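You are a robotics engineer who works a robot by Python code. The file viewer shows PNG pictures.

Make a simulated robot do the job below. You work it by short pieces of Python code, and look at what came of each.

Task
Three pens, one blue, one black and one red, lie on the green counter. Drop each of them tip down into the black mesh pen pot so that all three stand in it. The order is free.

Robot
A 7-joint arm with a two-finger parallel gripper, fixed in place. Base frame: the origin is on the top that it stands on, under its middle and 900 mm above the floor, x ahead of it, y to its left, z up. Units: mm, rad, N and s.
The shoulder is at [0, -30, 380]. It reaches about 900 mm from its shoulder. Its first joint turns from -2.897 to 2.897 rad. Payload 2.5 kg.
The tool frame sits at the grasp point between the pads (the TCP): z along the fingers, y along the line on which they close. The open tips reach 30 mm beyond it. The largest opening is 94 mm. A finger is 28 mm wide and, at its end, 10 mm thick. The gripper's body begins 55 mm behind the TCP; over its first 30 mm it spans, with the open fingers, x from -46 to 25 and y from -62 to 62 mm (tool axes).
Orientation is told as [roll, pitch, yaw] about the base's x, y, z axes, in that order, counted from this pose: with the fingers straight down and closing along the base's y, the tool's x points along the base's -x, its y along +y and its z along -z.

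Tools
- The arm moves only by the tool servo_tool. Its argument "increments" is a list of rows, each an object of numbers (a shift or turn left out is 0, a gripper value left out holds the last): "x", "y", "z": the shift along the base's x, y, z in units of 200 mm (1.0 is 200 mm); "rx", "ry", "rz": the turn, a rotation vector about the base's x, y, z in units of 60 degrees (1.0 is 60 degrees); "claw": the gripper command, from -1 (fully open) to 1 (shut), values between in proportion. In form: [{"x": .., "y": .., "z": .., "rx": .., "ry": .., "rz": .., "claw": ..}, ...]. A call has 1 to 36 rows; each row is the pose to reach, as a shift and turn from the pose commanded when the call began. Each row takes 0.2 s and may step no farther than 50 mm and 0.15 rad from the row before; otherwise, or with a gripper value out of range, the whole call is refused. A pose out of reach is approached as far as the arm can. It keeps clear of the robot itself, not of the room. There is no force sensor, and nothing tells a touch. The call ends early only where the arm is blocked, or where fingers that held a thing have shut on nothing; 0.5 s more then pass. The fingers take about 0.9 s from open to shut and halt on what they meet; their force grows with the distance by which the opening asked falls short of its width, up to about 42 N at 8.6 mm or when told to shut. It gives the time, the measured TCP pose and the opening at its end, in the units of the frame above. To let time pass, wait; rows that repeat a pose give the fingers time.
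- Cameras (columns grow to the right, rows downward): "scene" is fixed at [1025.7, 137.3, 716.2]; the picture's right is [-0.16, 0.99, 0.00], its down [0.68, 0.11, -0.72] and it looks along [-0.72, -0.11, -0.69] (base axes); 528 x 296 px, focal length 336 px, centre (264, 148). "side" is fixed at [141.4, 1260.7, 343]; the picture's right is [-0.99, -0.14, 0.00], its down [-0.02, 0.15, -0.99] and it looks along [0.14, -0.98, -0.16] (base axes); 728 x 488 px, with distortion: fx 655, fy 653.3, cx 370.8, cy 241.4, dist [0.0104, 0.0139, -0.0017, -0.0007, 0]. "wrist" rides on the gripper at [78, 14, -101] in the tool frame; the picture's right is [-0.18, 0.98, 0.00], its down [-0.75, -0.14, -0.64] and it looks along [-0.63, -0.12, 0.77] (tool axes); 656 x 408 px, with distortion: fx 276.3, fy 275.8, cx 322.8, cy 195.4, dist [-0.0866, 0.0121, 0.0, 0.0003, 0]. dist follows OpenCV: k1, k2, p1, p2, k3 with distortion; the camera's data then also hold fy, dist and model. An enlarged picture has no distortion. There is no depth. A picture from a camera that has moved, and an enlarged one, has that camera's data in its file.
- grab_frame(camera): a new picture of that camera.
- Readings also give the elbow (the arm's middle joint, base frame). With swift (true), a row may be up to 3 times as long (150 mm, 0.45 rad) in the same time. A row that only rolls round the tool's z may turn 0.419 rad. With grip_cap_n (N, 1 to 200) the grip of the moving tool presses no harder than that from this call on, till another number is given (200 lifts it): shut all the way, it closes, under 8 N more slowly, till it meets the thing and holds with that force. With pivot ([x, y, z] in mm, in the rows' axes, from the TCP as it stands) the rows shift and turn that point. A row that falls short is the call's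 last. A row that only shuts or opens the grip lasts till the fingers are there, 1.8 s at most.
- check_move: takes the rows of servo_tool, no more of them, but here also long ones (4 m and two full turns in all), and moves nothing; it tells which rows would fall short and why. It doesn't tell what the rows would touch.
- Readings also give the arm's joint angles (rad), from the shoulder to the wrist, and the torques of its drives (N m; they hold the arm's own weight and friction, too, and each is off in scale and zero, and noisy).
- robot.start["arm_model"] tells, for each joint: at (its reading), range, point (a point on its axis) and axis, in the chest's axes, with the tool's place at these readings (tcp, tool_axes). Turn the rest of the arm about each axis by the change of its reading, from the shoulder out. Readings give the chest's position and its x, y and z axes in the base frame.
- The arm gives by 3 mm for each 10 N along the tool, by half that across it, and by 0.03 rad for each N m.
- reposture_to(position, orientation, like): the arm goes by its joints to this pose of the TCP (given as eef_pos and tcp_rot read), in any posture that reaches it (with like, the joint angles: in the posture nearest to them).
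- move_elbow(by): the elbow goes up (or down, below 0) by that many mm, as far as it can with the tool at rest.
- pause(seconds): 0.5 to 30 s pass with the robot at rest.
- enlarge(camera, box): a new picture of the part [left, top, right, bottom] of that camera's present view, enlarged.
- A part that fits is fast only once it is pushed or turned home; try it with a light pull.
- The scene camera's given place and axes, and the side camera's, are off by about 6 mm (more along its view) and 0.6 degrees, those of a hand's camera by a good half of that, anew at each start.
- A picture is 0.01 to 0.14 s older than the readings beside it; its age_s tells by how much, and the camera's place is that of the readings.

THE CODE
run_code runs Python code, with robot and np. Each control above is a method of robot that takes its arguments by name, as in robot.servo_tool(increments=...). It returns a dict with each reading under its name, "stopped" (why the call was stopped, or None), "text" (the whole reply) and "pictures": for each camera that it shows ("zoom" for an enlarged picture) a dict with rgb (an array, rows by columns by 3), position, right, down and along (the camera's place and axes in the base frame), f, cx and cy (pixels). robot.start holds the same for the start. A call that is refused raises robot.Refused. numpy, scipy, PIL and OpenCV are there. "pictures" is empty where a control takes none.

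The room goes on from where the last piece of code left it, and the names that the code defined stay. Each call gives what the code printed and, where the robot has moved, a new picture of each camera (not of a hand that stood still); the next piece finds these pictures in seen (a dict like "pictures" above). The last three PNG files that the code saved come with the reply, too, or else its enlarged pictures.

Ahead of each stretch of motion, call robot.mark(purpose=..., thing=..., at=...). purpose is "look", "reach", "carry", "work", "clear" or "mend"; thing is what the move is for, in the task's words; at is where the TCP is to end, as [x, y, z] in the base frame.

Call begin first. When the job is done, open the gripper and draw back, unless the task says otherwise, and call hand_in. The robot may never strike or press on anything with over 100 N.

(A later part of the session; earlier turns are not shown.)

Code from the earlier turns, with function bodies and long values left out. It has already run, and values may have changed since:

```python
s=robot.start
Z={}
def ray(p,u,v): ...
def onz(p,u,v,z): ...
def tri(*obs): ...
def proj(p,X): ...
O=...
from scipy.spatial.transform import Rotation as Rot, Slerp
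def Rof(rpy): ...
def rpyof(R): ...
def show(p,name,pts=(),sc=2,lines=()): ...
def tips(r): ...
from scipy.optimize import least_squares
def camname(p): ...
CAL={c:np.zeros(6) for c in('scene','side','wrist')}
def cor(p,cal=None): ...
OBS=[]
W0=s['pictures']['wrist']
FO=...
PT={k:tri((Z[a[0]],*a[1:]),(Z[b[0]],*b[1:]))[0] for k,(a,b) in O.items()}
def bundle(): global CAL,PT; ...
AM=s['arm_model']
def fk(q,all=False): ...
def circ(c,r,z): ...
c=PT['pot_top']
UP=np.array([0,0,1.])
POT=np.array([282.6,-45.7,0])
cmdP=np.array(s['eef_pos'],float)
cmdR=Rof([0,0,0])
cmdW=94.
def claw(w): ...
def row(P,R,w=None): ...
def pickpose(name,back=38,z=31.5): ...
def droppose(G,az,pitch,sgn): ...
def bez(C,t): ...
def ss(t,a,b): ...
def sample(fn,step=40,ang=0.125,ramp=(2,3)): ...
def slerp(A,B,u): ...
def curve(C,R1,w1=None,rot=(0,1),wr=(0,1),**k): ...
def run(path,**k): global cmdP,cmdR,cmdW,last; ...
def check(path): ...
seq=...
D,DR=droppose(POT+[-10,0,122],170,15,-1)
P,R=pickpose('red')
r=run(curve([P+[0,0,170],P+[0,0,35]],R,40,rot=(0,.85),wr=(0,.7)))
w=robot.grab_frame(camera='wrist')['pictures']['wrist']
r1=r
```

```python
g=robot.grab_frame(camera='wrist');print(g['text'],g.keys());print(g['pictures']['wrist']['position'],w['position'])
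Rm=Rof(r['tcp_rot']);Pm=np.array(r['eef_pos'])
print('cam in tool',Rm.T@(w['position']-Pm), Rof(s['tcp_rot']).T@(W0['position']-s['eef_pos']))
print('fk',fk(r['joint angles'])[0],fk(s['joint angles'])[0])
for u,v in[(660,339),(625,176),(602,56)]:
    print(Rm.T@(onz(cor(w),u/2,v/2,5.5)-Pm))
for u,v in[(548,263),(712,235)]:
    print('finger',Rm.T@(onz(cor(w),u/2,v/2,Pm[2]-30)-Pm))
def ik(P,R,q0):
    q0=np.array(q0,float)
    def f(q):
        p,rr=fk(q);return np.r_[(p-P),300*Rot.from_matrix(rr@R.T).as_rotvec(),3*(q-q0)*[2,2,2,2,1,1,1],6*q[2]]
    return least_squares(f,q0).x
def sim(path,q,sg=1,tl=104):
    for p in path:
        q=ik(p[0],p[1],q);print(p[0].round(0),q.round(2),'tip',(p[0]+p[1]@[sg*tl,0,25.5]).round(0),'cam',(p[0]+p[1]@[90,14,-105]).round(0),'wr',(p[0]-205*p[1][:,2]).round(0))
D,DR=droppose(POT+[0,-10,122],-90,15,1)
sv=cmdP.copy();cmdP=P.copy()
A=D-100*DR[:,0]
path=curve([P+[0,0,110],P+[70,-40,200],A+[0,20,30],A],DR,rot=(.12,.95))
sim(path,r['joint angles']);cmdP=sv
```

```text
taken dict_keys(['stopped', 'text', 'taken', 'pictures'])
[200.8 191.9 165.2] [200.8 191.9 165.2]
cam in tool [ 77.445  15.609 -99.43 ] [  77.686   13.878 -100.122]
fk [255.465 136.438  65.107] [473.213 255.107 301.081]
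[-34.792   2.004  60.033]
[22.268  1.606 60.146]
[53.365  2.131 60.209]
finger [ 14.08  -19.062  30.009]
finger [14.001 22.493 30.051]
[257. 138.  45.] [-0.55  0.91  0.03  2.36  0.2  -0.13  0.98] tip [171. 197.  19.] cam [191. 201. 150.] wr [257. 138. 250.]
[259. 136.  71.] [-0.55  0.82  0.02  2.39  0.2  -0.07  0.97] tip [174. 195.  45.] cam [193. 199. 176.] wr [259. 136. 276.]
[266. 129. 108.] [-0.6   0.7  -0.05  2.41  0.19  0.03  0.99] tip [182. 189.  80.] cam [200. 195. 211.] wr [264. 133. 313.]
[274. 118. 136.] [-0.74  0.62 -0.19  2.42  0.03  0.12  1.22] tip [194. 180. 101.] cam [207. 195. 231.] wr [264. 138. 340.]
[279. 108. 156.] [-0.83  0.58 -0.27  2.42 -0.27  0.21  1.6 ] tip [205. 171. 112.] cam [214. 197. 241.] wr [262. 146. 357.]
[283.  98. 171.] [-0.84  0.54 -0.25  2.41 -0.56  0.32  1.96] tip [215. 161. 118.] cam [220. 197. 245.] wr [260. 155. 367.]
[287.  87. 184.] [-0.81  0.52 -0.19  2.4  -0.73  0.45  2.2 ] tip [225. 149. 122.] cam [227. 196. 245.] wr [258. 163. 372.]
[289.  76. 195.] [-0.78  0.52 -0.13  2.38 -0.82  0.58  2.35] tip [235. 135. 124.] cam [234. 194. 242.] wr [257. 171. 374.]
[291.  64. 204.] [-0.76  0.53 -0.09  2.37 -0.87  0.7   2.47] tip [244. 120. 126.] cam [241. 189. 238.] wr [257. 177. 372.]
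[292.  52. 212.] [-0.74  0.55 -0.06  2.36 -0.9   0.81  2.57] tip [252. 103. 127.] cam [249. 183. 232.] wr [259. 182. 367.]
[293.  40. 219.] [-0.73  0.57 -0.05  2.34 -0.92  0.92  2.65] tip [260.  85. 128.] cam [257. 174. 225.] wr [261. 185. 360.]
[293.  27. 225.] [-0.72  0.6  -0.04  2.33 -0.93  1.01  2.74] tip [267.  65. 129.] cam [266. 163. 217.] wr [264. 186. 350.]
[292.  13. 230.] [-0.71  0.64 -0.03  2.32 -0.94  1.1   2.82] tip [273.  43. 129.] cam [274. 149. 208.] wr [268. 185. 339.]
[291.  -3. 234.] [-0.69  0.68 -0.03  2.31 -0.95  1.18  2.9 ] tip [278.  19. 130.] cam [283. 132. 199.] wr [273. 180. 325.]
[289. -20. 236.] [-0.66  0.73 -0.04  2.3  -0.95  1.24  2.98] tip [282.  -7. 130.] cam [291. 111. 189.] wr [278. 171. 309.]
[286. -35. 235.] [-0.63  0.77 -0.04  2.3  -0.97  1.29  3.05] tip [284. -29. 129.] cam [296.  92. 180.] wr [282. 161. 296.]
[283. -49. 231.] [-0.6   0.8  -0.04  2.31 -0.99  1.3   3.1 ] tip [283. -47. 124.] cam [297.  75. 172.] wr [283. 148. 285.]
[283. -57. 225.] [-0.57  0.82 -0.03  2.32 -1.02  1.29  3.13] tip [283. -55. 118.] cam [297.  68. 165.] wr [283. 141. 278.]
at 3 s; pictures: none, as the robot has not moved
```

```python
def ik0(P,R,q0):
    q=q0
    for i in range(6): q=ik(P,R,q)
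    return q
for az in(-80,-90,-105,-120,-135,-150):
    for pit in(12,20):
        D,DR=droppose(POT+[0,-10,122],az,pit,1)
        print(az,pit,ik0(D,DR,[-.57,.9,0,2.2,-1,1.3,3]).round(2),ik0(D-100*DR[:,0],DR,[-.57,.9,0,2.2,-1,1.3,3]).round(2))
D,DR=droppose(POT+[0,-10,122],-105,12,1)
for ro in(-.2,.2):
    R2=DR@Rot.from_rotvec([0,0,ro]).as_matrix();print(ro,ik0(D,R2,[-.57,.9,0,2.2,-1,1.3,3]).round(2),R2[:,0])
print(robot.check_move(increments=[row(P,R)]+[row(*p) for p in path]))
```

```text
-80 12 [-0.68  1.15  0.    2.22 -1.12  1.26  3.35] [-0.62  0.85  0.    2.39 -1.15  1.32  3.24]
-80 20 [-0.65  1.06  0.    2.28 -1.17  1.14  3.34] [-0.55  0.76 -0.    2.45 -1.22  1.2   3.2 ]
-90 12 [-0.61  1.15  0.    2.12 -0.98  1.29  3.25] [-0.57  0.85 -0.    2.3  -1.01  1.36  3.15]
-90 20 [-0.59  1.06  0.    2.19 -1.01  1.17  3.23] [-0.51  0.76 -0.    2.36 -1.06  1.23  3.12]
-105 12 [-0.51  1.15 -0.    1.97 -0.79  1.37  3.13] [-0.48  0.87 -0.    2.16 -0.82  1.43  3.06]
-105 20 [-0.5   1.07 -0.    2.04 -0.8   1.24  3.12] [-0.43  0.79 -0.    2.23 -0.85  1.3   3.04]
-120 12 [-0.41  1.17 -0.    1.84 -0.63  1.46  3.06] [-0.38  0.9  -0.01  2.03 -0.65  1.52  3.01]
-120 20 [-0.4   1.09 -0.    1.91 -0.63  1.33  3.05] [-0.35  0.81 -0.01  2.11 -0.67  1.38  3.  ]
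-135 12 [-0.3   1.2  -0.01  1.72 -0.48  1.55  3.03] [-0.28  0.93 -0.01  1.92 -0.5   1.61  3.  ]
-135 20 [-0.29  1.11 -0.01  1.8  -0.47  1.42  3.03] [-0.25  0.84 -0.01  2.02 -0.5   1.47  2.99]
-150 12 [-0.19  1.22 -0.01  1.63 -0.33  1.64  3.04] [-0.17  0.96 -0.01  1.84 -0.35  1.69  3.01]
-150 20 [-0.18  1.14 -0.01  1.71 -0.32  1.5   3.04] [-0.16  0.87 -0.01  1.94 -0.35  1.54  3.01]
-0.2 [-0.51  1.15 -0.    1.97 -0.79  1.37  2.93] [-0.139  0.248 -0.959]
0.2 [-0.52  1.15 -0.    1.97 -0.79  1.37  3.33] [ 0.245  0.145 -0.959]
{'stopped': None, 'text': 'every row is in reach', 'every row is in reach': '', 'pictures': {}}
at 3 s; pictures: scene, wrist, side
```

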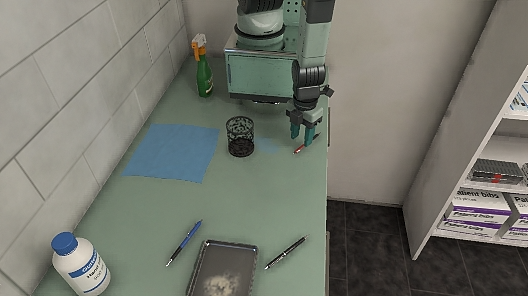

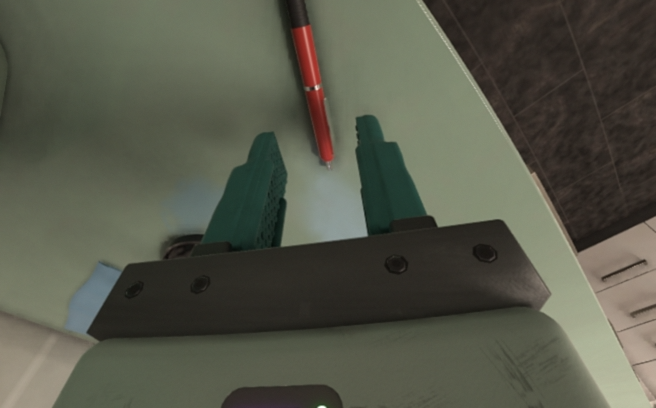

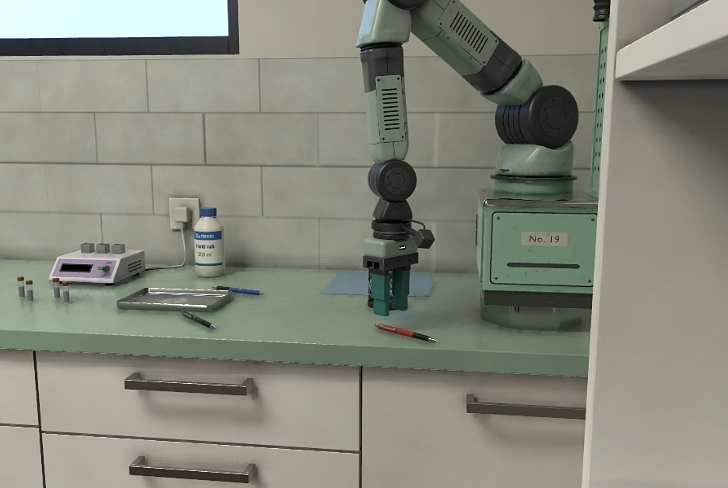

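```python
P,R=pickpose('red',z=32.5)
path=[(P+[0,0,z],R,40) for z in(18,6,0)]+[(P,R,0)]
r=run(path,grip_cap_n=20)
Z['d2']=robot.enlarge(camera='side',box=[345,275,465,355])['pictures']['zoom']
Z['w2']=robot.enlarge(camera='wrist',box=[220,70,420,195])['pictures']['zoom']
```

```text
time: 6.0
eef_pos: [255.2, 135.6, 30.8]
tcp_rot: [0.001, 0.002, -0.607]
grip_width: 11.1
joint angles: [-0.534, 0.949, 0.044, 2.349, 0.211, -0.161, 0.958]
joint torques: [1.99, -23.07, -0.38, -0.74, 0.17, -0.19, -0.08]
elbow: [273.5, 136.2, 562.0]
joints allow a turn about the tool's z of: [3.491, -6.109]
chest position: [0.3, 0.1, 380.0]
chest axes: [[1.0, 0.0, 0.0], [0.0, 1.0, 0.0], [0.0, 0.0, 1.0]]
stopped None rows 4 err [-0.959 -2.346 -1.7  ] [0.002 0.001 0.002]
at 6 s; pictures: scene, wrist, side, 024_zoom.png, 025_zoom.png
```

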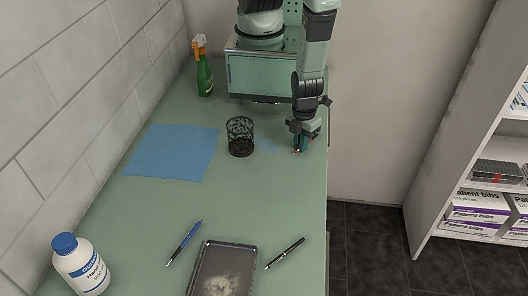

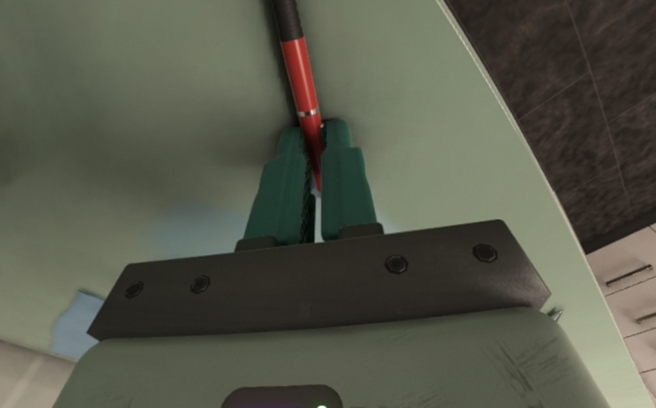

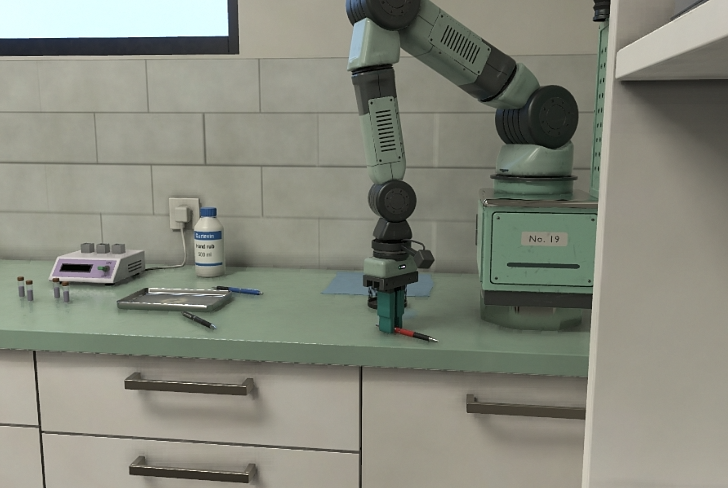

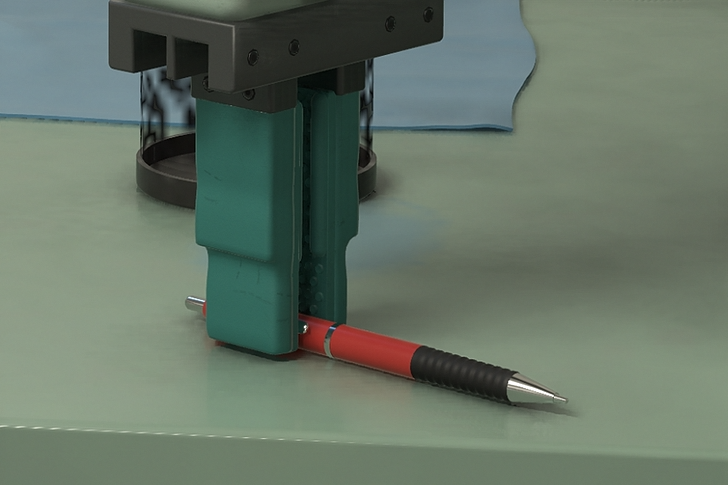

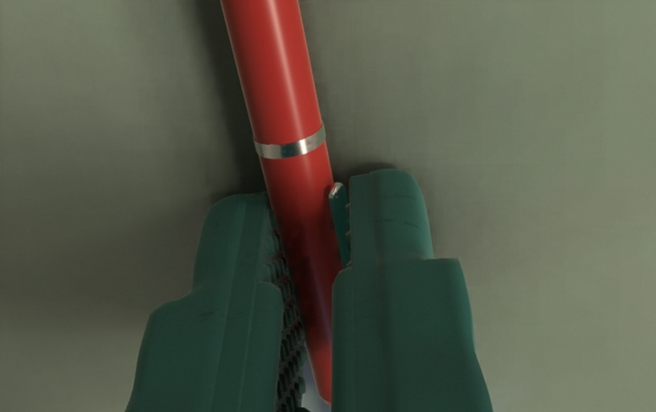

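```python
off=np.array([-.8,-1.6,-1.3]);cmdP=cmdP+off   # book-keeping: start reading was noisy
def droppose2(G,az,pitch,sgn,roll=0):
    _,R=droppose(G,az,pitch,sgn);R=R@Rot.from_rotvec([0,0,roll]).as_matrix()
    return np.array(G,float)-25.5*R[:,2],R
D,DR=droppose2(POT+[-4,-14,120],-122,13,1,-.17);print(D,DR[:,0],'tip',D+DR@[105,0,25.5]-POT)
A=D-100*DR[:,0];P=cmdP.copy()
path=curve([P+[0,0,90],P+[120,-20,190],A+[10,25,25],A],DR,rot=(.12,.97),ang=.135)
sim(path+[(D,DR,None)],r['joint angles']);check(path+[(D,DR,None)])
```

```text
[291.767 -38.629 125.736] [-0.026  0.278 -0.96 ] tip [-6.729 15.156 19.166]
[256. 136.  44.] [-0.54  0.91  0.04  2.37  0.21 -0.14  0.97] tip [171. 196.  19.] cam [190. 199. 149.] wr [256. 136. 249.]
[262. 135.  69.] [-0.54  0.83  0.02  2.38  0.2  -0.07  0.96] tip [177. 194.  44.] cam [196. 197. 174.] wr [262. 135. 274.]
[275. 128. 103.] [-0.6   0.72 -0.07  2.38  0.18  0.06  1.01] tip [192. 189.  75.] cam [211. 197. 206.] wr [274. 136. 308.]
[287. 120. 128.] [-0.7   0.66 -0.17  2.35 -0.01  0.2   1.28] tip [208. 184.  93.] cam [226. 201. 223.] wr [285. 145. 331.]
[296. 111. 145.] [-0.73  0.63 -0.19  2.31 -0.23  0.33  1.57] tip [222. 177. 104.] cam [241. 205. 232.] wr [294. 155. 346.]
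[303. 102. 160.] [-0.71  0.62 -0.16  2.27 -0.38  0.47  1.79] tip [235. 169. 111.] cam [255. 208. 236.] wr [303. 165. 355.]
[308.  92. 172.] [-0.68  0.62 -0.12  2.23 -0.47  0.61  1.95] tip [246. 159. 116.] cam [268. 208. 236.] wr [312. 174. 360.]
[312.  81. 183.] [-0.66  0.62 -0.09  2.19 -0.52  0.74  2.06] tip [256. 147. 119.] cam [281. 206. 234.] wr [321. 182. 361.]
[315.  70. 192.] [-0.64  0.64 -0.07  2.15 -0.56  0.86  2.16] tip [265. 133. 122.] cam [294. 202. 231.] wr [331. 187. 360.]
[318.  59. 200.] [-0.62  0.66 -0.05  2.11 -0.58  0.97  2.24] tip [273. 118. 123.] cam [306. 195. 225.] wr [341. 190. 356.]
[319.  46. 207.] [-0.6   0.69 -0.05  2.08 -0.59  1.08  2.32] tip [280. 101. 124.] cam [318. 185. 219.] wr [352. 190. 350.]
[319.  33. 214.] [-0.57  0.72 -0.04  2.05 -0.6   1.18  2.39] tip [285.  82. 125.] cam [329. 172. 211.] wr [362. 188. 341.]
[318.  20. 219.] [-0.55  0.75 -0.04  2.02 -0.6   1.27  2.46] tip [289.  62. 125.] cam [340. 156. 203.] wr [372. 182. 332.]
[316.   5. 224.] [-0.52  0.79 -0.04  2.   -0.61  1.35  2.53] tip [291.  40. 126.] cam [348. 137. 195.] wr [382. 173. 320.]
[313. -11. 227.] [-0.49  0.82 -0.04  1.98 -0.61  1.42  2.61] tip [291.  16. 126.] cam [356. 114. 186.] wr [391. 160. 308.]
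[308. -29. 230.] [-0.45  0.86 -0.05  1.98 -0.62  1.48  2.68] tip [290. -11. 126.] cam [361.  88. 176.] wr [399. 143. 294.]
[303. -45. 229.] [-0.41  0.88 -0.04  1.98 -0.63  1.51  2.74] tip [286. -33. 124.] cam [363.  65. 169.] wr [403. 126. 282.]
[298. -59. 226.] [-0.37  0.9  -0.04  1.99 -0.64  1.52  2.79] tip [282. -50. 121.] cam [361.  47. 162.] wr [403. 111. 273.]
[294. -66. 222.] [-0.35  0.91 -0.03  2.   -0.66  1.51  2.81] tip [278. -59. 116.] cam [358.  38. 157.] wr [400. 103. 268.]
[292. -39. 126.] [-0.38  1.17 -0.    1.85 -0.61  1.45  2.9 ] tip [276. -31.  20.] cam [356.  66.  61.] wr [398. 131. 172.]
every row is in reach
at 6 s; pictures: scene, wrist, side
```

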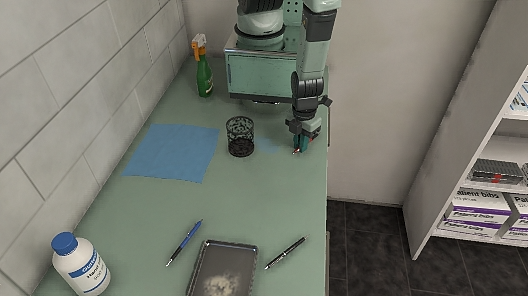

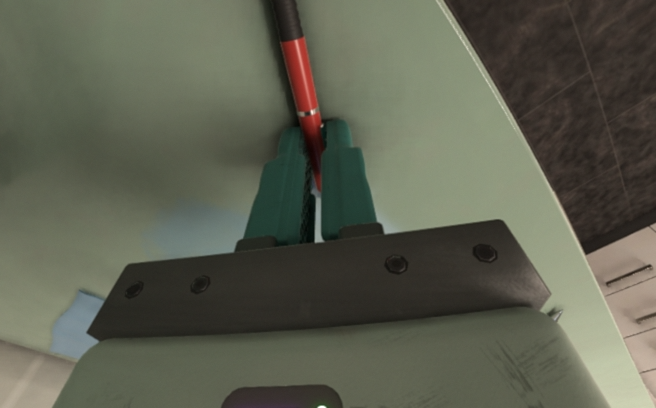

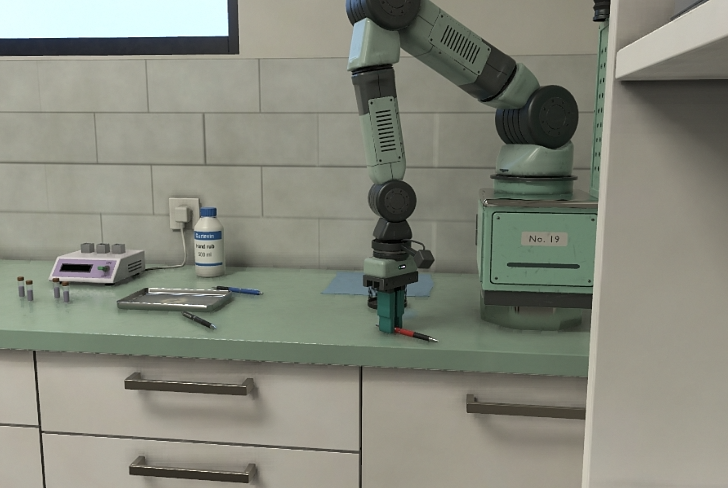

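```python
robot.mark(purpose='carry',thing='red pen',at=D.tolist())
r=run(path)
def penpts(r,sg=1,back=37):
    R=Rof(r['tcp_rot']);P=np.array(r['eef_pos']);return [P+R@[sg*(142.5-back),0,26],P+R@[-sg*back,0,26]]
def lookpot(pts=(),hi=True):
    a=robot.enlarge(camera='side',box=[290,165,470,315] if hi else [325,225,445,315])['pictures']['zoom']
    b=robot.enlarge(camera='scene',box=[190,55,300,162] if hi else [200,95,290,162])['pictures']['zoom']
    show(cor(a),'a.png',pts,lines=[circ(POT,40,97)]);show(cor(b),'b.png',pts,lines=[circ(POT,40,97)]);return cor(a),cor(b)
a,b=lookpot(penpts(r))
```

```text
time: 8.4
eef_pos: [318.7, 61.3, 199.3]
tcp_rot: [-0.413, -0.57, -1.059]
grip_width: 0.0
joint angles: [-1.229, 0.866, -0.829, 2.114, 0.082, 0.826, 1.581]
joint torques: [1.93, -21.58, -5.02, -2.62, -0.38, 0.36, 0.07]
elbow: [126.0, 241.2, 597.5]
joints allow a turn about the tool's z of: [2.443, -5.76]
chest position: [0.3, 0.1, 380.0]
chest axes: [[1.0, 0.0, 0.0], [0.0, 1.0, 0.0], [0.0, 0.0, 1.0]]
stopped in row 10: the held thing left the tool; the commanded pose is now the measured one
stopped stopped in row 10: the held thing left the tool; the commanded pose is now the measured one rows 19 err [ 24.335 127.696 -22.469] [0.732 0.086 0.579]
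at 9 s; pictures: scene, wrist, side, a.png, b.png
```

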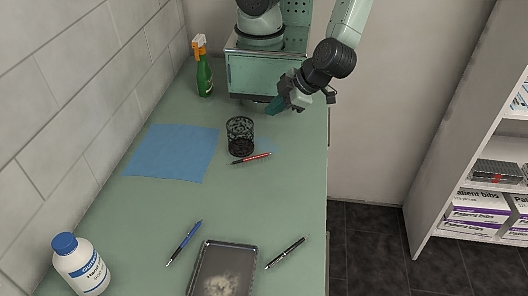

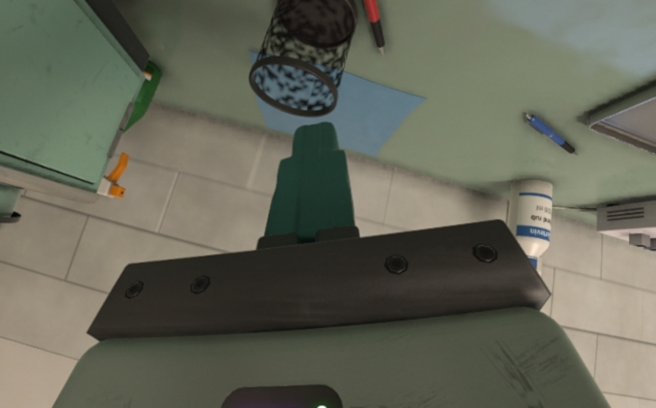

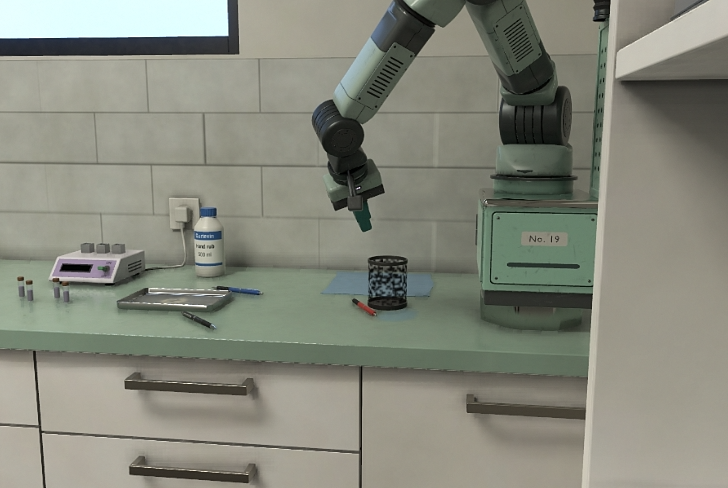

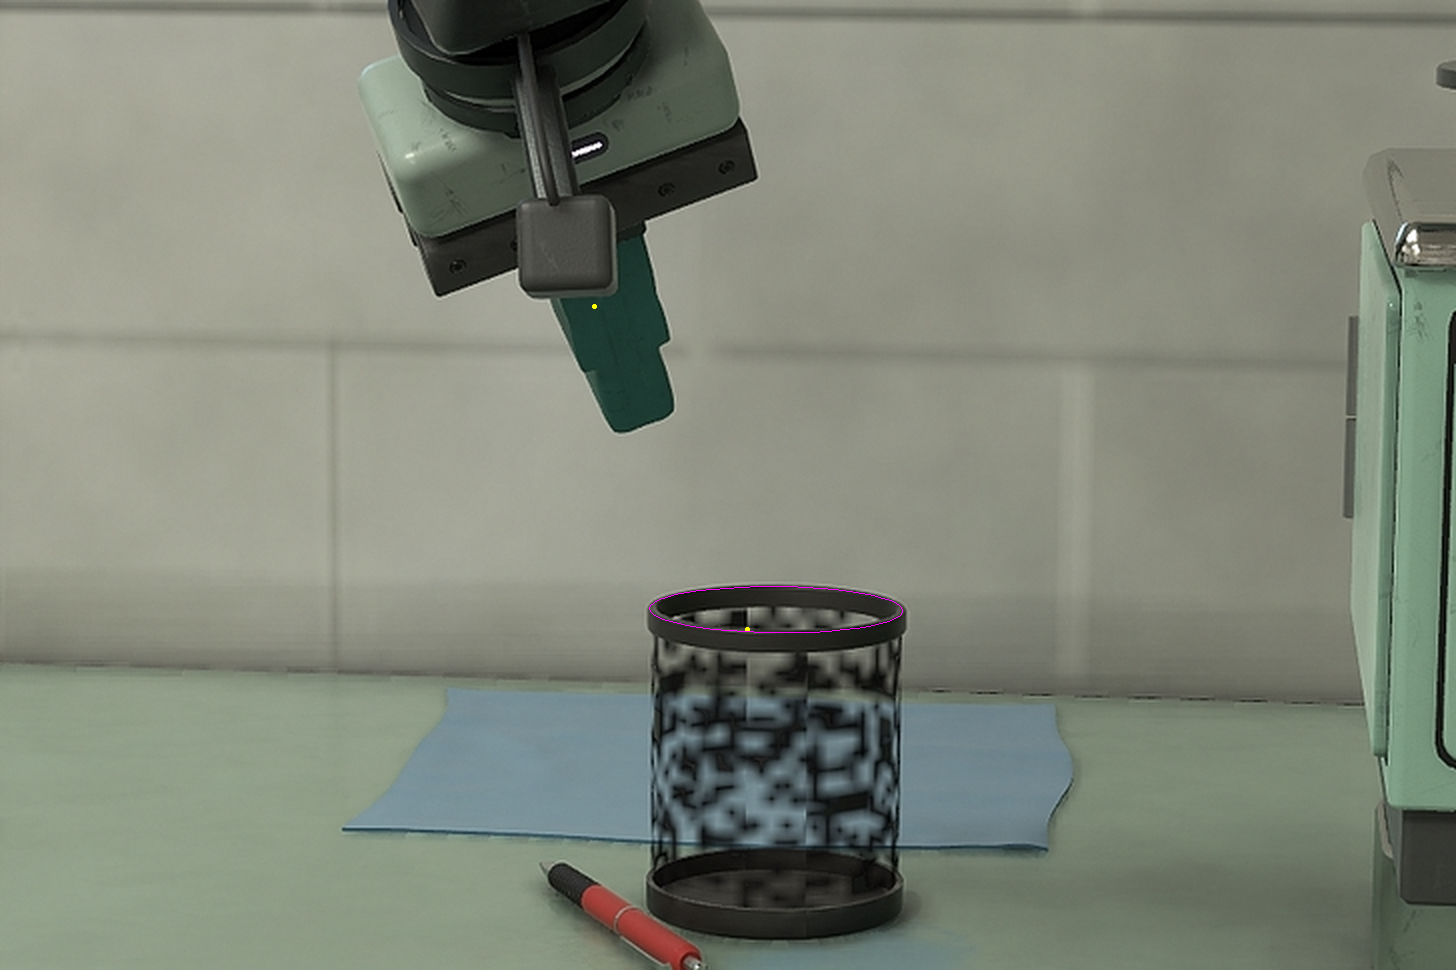

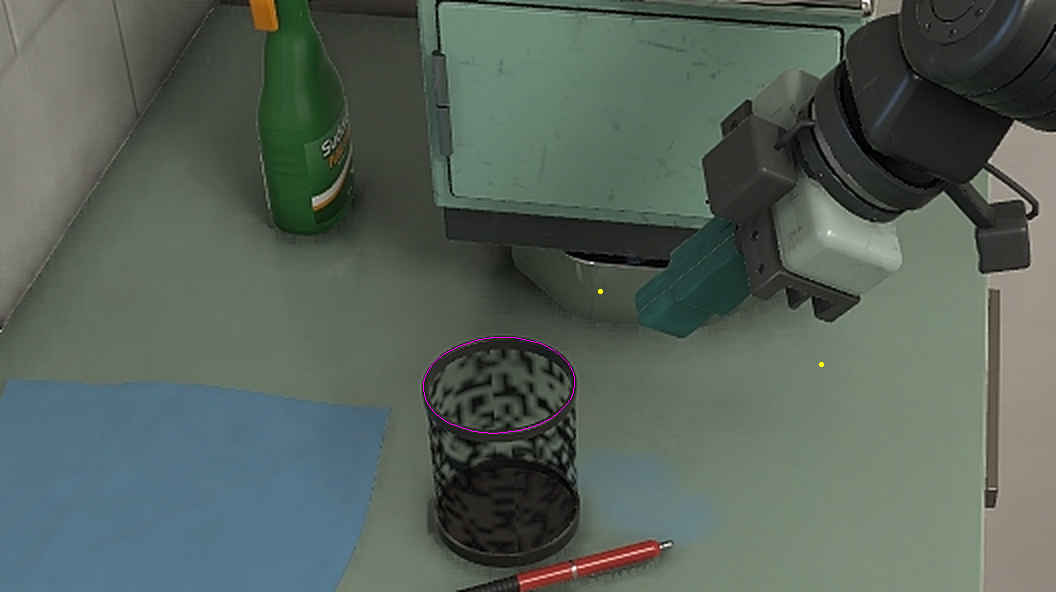

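```python
cmdP=np.array(r['eef_pos']);cmdR=Rof(r['tcp_rot']);cmdW=0
print('fk',fk(r['joint angles'])[0])
R2=Rof([0.001,0.002,-0.607]);w2=cor(Z['w2']);P2=Z['w2']['position']-R2@[78,14,-101];print(P2)
for n,u,v,z in[('L',267,192,30),('R',349,176,30),('bandL',254,146,25.5),('bandR',326,132,25.5),('topL',220,0,25.5),('topR',299,0,25.5),('clip',345,186,23)]:
    print(n,R2.T@(onz(w2,u,v,P2[2]-z)-P2))
Z['s3']=robot.enlarge(camera='scene',box=[215,130,290,175])['pictures']['zoom']
Z['d3']=robot.enlarge(camera='side',box=[320,260,420,330])['pictures']['zoom']
Z['w3']=robot.enlarge(camera='wrist',box=[240,0,440,125])['pictures']['zoom']
```

```text
fk [317.484  61.632 198.997]
[256.972 137.408  29.83 ]
L [13.822 -6.797 30.021]
R [14.087  6.376 30.035]
bandL [23.355 -6.195 25.541]
bandR [23.488  4.597 25.552]
topL [43.692 -5.73  25.582]
topR [41.776  4.527 25.588]
clip [15.879  6.007 23.038]
at 9 s; pictures: 033_zoom.png, 034_zoom.png, 035_zoom.png
```

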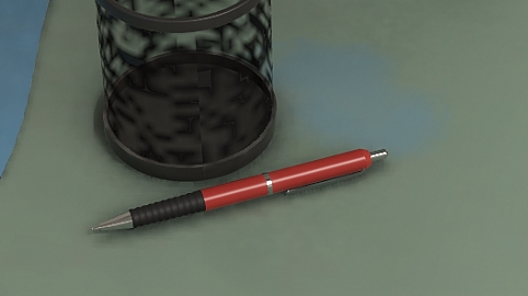

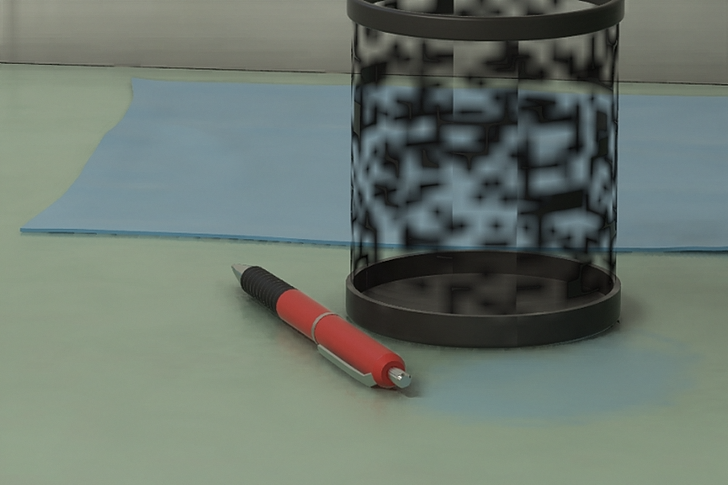

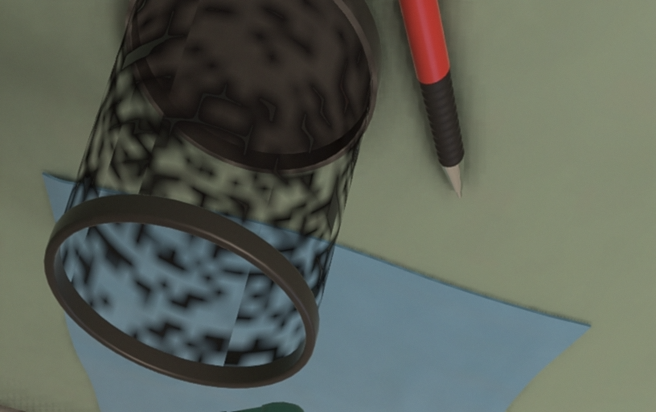

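```python
s3,d3,w3=cor(Z['s3']),cor(Z['d3']),cor(Z['w3'])
t=tri((s3,90,231),(d3,231,265),(w3,460,198));e=tri((s3,387,153),(d3,405,381));print(t,e,np.linalg.norm(t[0]-e[0]))
PT['red_tip'],PT['red_end']=t[0],e[0]
w=cor(Z['w1']);Rm=Rof(r1['tcp_rot']);Pm=Z['w1']['position']-Rm@[78,14,-101]
for u,v in[(176,662),(1102,590),(256,527),(1005,440),(190,690),(1100,625)]:
    o,d=ray(w,u/2,v/2);o=Rm.T@(o-Pm);d=Rm.T@d;print('rail',o+d*(25-o[0])/d[0],o+d*(22-o[0])/d[0])
P,R=pickpose('red',back=70,z=30.6);print(P,rpyof(R),'pot in tool',R.T@(POT-P))
show(w3,'a.png',lines=[circ(POT,41,97),circ(POT,41,0)])
```

```text
(array([363.025, -74.815,   4.118]), [0.5, 1.0, 1.1]) (array([294.086,  50.019,   4.806]), [0.2, 0.2]) 142.60658574312814
rail [ 25.    -46.453 -74.982] [ 22.    -50.272 -73.535]
rail [ 25.     46.726 -75.403] [ 22.     48.662 -73.982]
rail [ 25.    -46.471 -56.58 ] [ 22.    -50.291 -53.996]
rail [ 25.     46.766 -56.927] [ 22.     48.705 -54.364]
rail [ 25.    -42.289 -78.098] [ 22.    -45.851 -76.843]
rail [ 25.     44.847 -78.39 ] [ 22.     46.667 -77.153]
[327.926 -11.258  30.6  ] [ 0.     0.    -1.066] pot in tool [ -8.238 -56.328  30.6  ]
at 9 s; pictures: a.png
```

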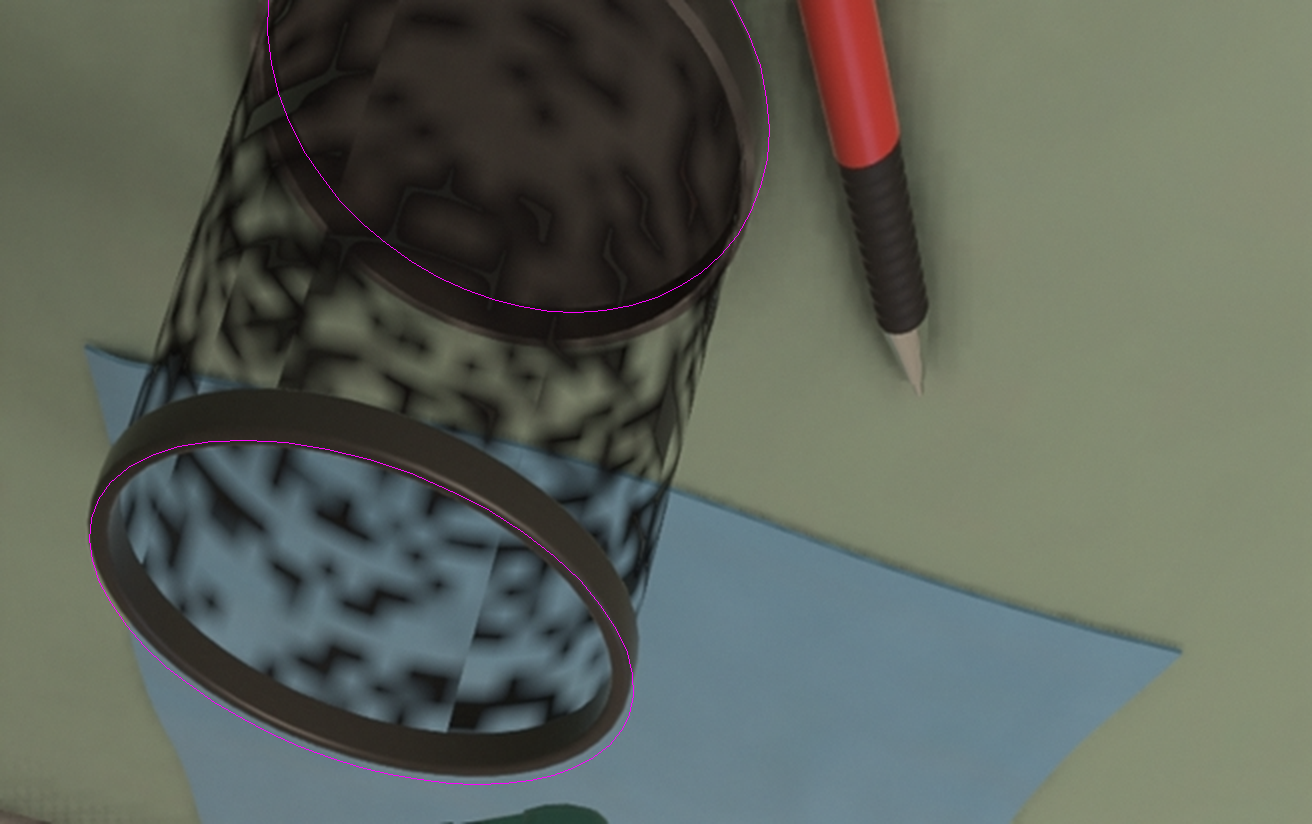

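```python
e=PT['red_end']*[1,1,0];d=(PT['red_tip']-PT['red_end'])*[1,1,0];d/=np.linalg.norm(d)
al=np.radians(15);z=-np.cos(al)*UP+np.sin(al)*d;x=-(np.cos(al)*d+np.sin(al)*UP);RT=np.array([x,np.cross(z,x),z]).T
PTl=e+9*d+1.2*UP-30*z-14*x
def box(xr,yr,zr): return np.array(np.meshgrid(*[np.linspace(a,b,int((b-a)/3)+2) for a,b in(xr,yr,zr)])).reshape(3,-1).T
def hand(w):
    B=[box((-25,25),(-49,49),(-100,-55)),box((-46,-25),(-20,20),(-95,-55)),box((60,105),(-5,33),(-130,-85))]
    for sg in(1,-1):
        B+=[box((-14,14),(w/2,w/2+10),(0,30))*[1,sg,1],box((-15,15),(w/2,w/2+16),(-55,0))*[1,sg,1]]
    return np.vstack(B)
def potclear(P,R,w):
    H=hand(w)@R.T+P;rad=np.linalg.norm((H-POT)[:,:2],axis=1)
    return round(np.hypot(np.maximum(abs(rad-39.5)-1.5,0),np.maximum(H[:,2]-97,0)).min(),1),round(H[:,2].min(),1)
print(PTl,potclear(PTl,RT,30))
path=curve([PTl-80*z,PTl-25*z],RT,30,rot=(0,.8),wr=(0,.5))
print([potclear(*p) for p in path]);check(path+[(PTl,RT,30)])
robot.mark(purpose='mend',thing='red pen',at=PTl.tolist())
r=run(path)
def est(r):
    w=r['pictures']['wrist'] if 'wrist' in r.get('pictures',{}) else robot.grab_frame(camera='wrist')['pictures']['wrist']
    E=np.array([r['eef_pos'],fk(r['joint angles'])[0],w['position']-Rof(r['tcp_rot'])@[78,14.3,-100.6]]);print('est',E,E.mean(0),'minus cmd',E.mean(0)-cmdP);return E.mean(0)
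E=est(r)
a=cor(robot.enlarge(camera='wrist',box=[200,70,440,250])['pictures']['zoom']);show(a,'a.png',[PT['red_tip'],PT['red_end']]+tips(r),lines=[[E+RT@[xx,0,55] for xx in(-14,14)]])
b=cor(robot.enlarge(camera='side',box=[310,235,440,330])['pictures']['zoom']);show(b,'b.png',[PT['red_tip'],PT['red_end']]+tips(r))
```

```text
[301.221  37.1    33.801] (np.float64(8.5), np.float64(1.2))
[(np.float64(83.3), np.float64(152.5)), (np.float64(65.1), np.float64(130.8)), (np.float64(43.2), np.float64(107.9)), (np.float64(27.7), np.float64(90.0)), (np.float64(24.4), np.float64(72.7)), (np.float64(22.5), np.float64(54.1)), (np.float64(19.0), np.float64(34.9)), (np.float64(16.9), np.float64(25.3))]
every row is in reach
time: 10.7
eef_pos: [297.1, 44.2, 59.3]
tcp_rot: [-0.003, -0.264, -1.065]
grip_width: 28.9
joint angles: [-0.691, 0.918, -0.288, 2.398, 0.236, -0.152, 1.344]
joint torques: [2.26, -23.05, -2.9, -0.68, 0.1, -0.09, -0.05]
elbow: [247.5, 161.7, 573.6]
joints allow a turn about the tool's z of: [2.967, -6.283]
chest position: [0.3, 0.1, 380.0]
chest axes: [[1.0, 0.0, 0.0], [0.0, 1.0, 0.0], [0.0, 0.0, 1.0]]
stopped None rows 8 err [-0.993  1.436  1.351] [-0.003  0.001  0.   ]
est [[297.1    44.2    59.3  ]
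 [297.228  43.282  58.036]
 [298.122  43.402  57.681]] [297.483  43.628  58.339] minus cmd [-0.61   0.864  0.39 ]
at 11 s; pictures: scene, wrist, side, a.png, b.png
```

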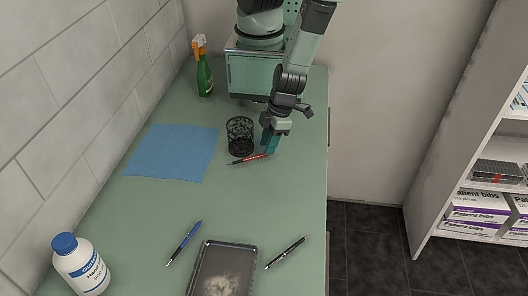

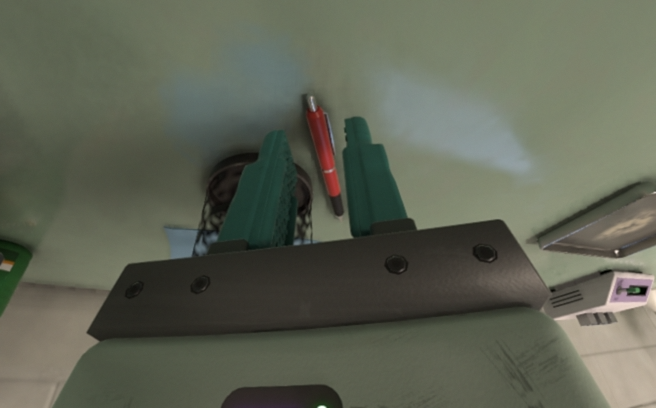

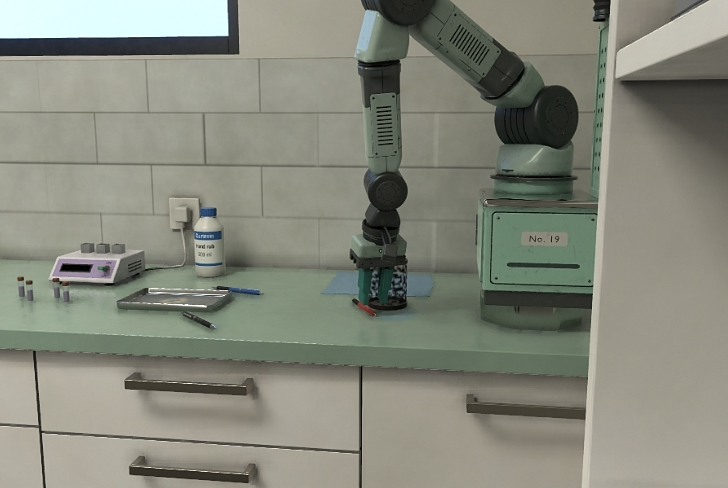

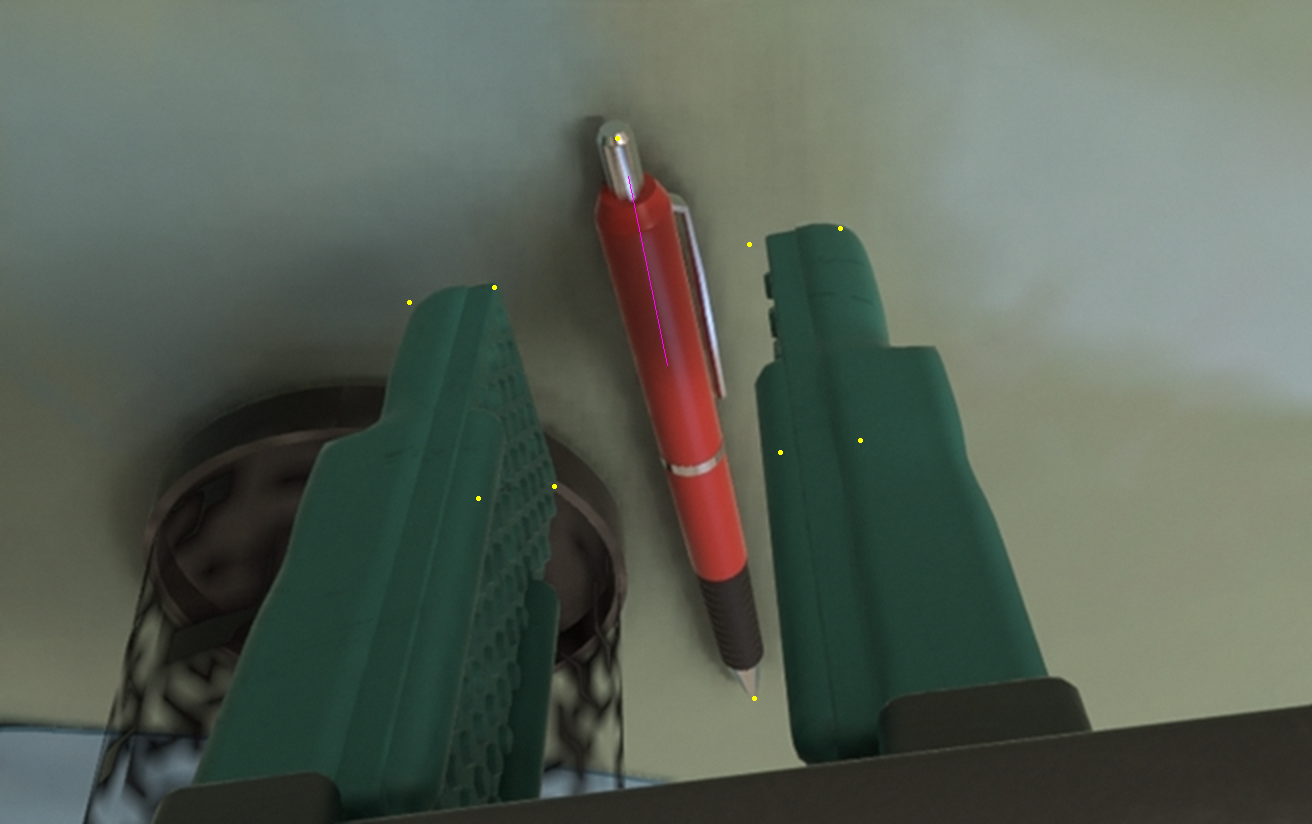

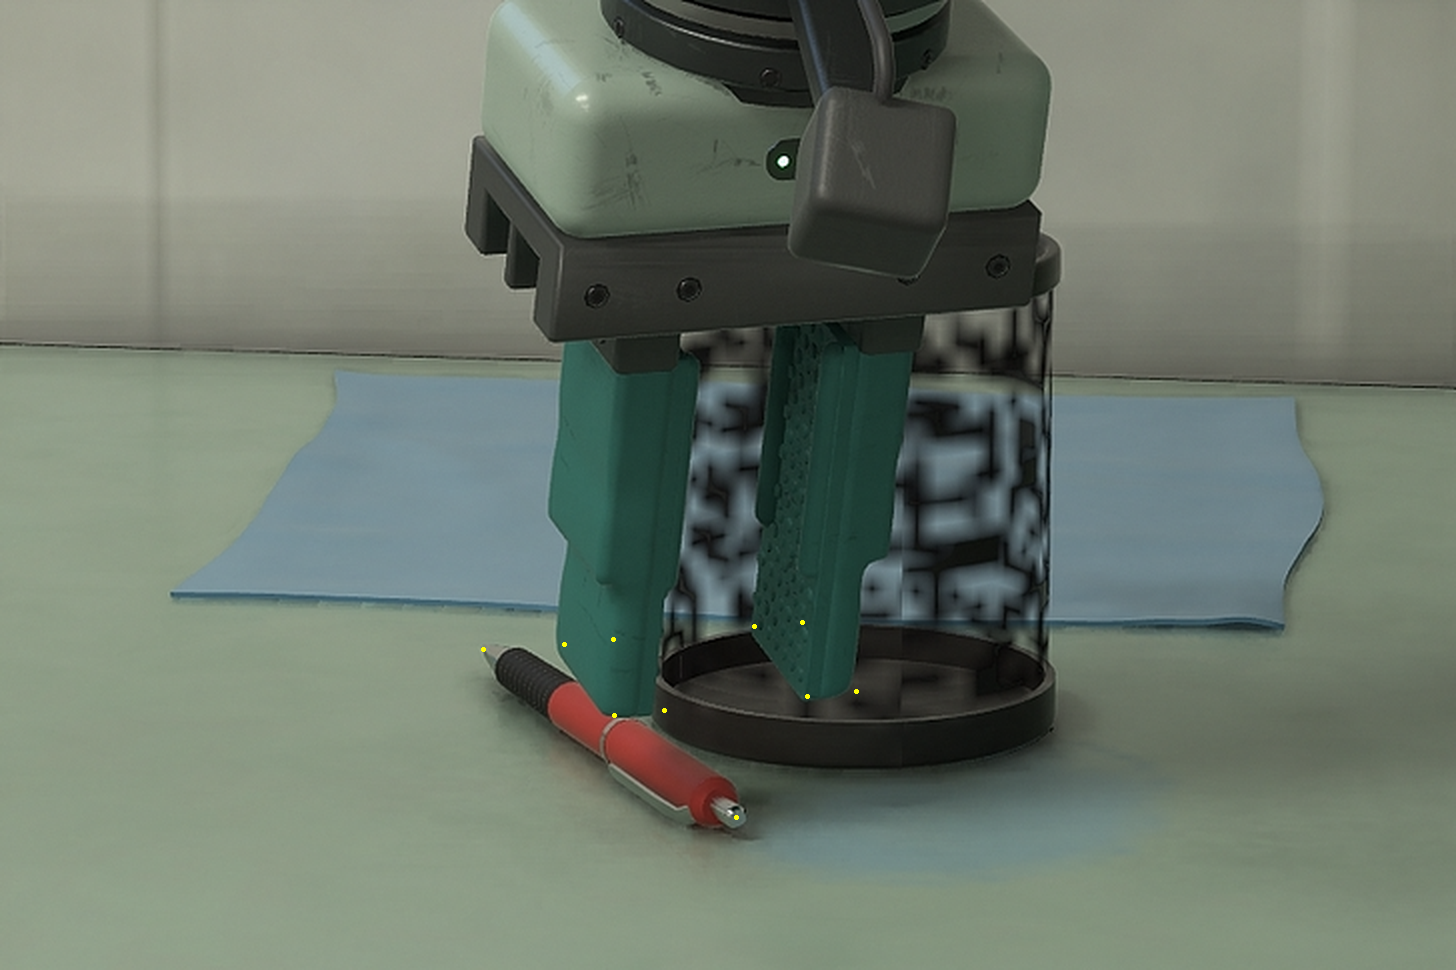

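```python
cmdP=cmdP+[-.6,.8,.4]
ylat=RT[:,1]
path=[(PTl-k*z,RT,30) for k in(13,4,0)]+[(PTl,RT,0)]+[(PTl+ylat*k,RT,0) for k in(8,25,42,50)]+[(PTl+ylat*50,RT,28)]
robot.mark(purpose='mend',thing='red pen',at=(PTl+ylat*50).tolist())
r=run(path,grip_cap_n=8)
E=est(r)
a=cor(robot.enlarge(camera='wrist',box=[200,70,440,250])['pictures']['zoom']);show(a,'a.png')
b=cor(robot.enlarge(camera='side',box=[300,250,420,330])['pictures']['zoom']);show(b,'b.png',lines=[circ(POT,41,97),circ(POT,41,0)])
c=cor(robot.enlarge(camera='scene',box=[215,135,305,185])['pictures']['zoom']);show(c,'c.png',lines=[circ(POT,41,97),circ(POT,41,0)])
```

```text
time: 14.5
eef_pos: [344.7, 59.8, 33.5]
tcp_rot: [-0.001, -0.265, -1.065]
grip_width: 28.1
joint angles: [-0.684, 1.004, -0.302, 2.21, 0.253, -0.049, 1.332]
joint torques: [2.45, -25.22, -2.84, -1.3, 0.27, -0.3, -0.01]
elbow: [262.3, 167.2, 545.8]
joints allow a turn about the tool's z of: [2.967, -6.283]
chest position: [0.3, 0.1, 380.0]
chest axes: [[1.0, 0.0, 0.0], [0.0, 1.0, 0.0], [0.0, 0.0, 1.0]]
stopped None rows 9 err [-0.29  -1.471 -0.301] [-0.003 -0.001  0.001]
est [[344.7    59.8    33.5  ]
 [345.308  60.438  33.193]
 [345.839  60.225  31.754]] [345.282  60.155  32.816] minus cmd [ 0.292 -1.117 -0.985]
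at 15 s; pictures: scene, wrist, side, a.png, b.png, c.png
```

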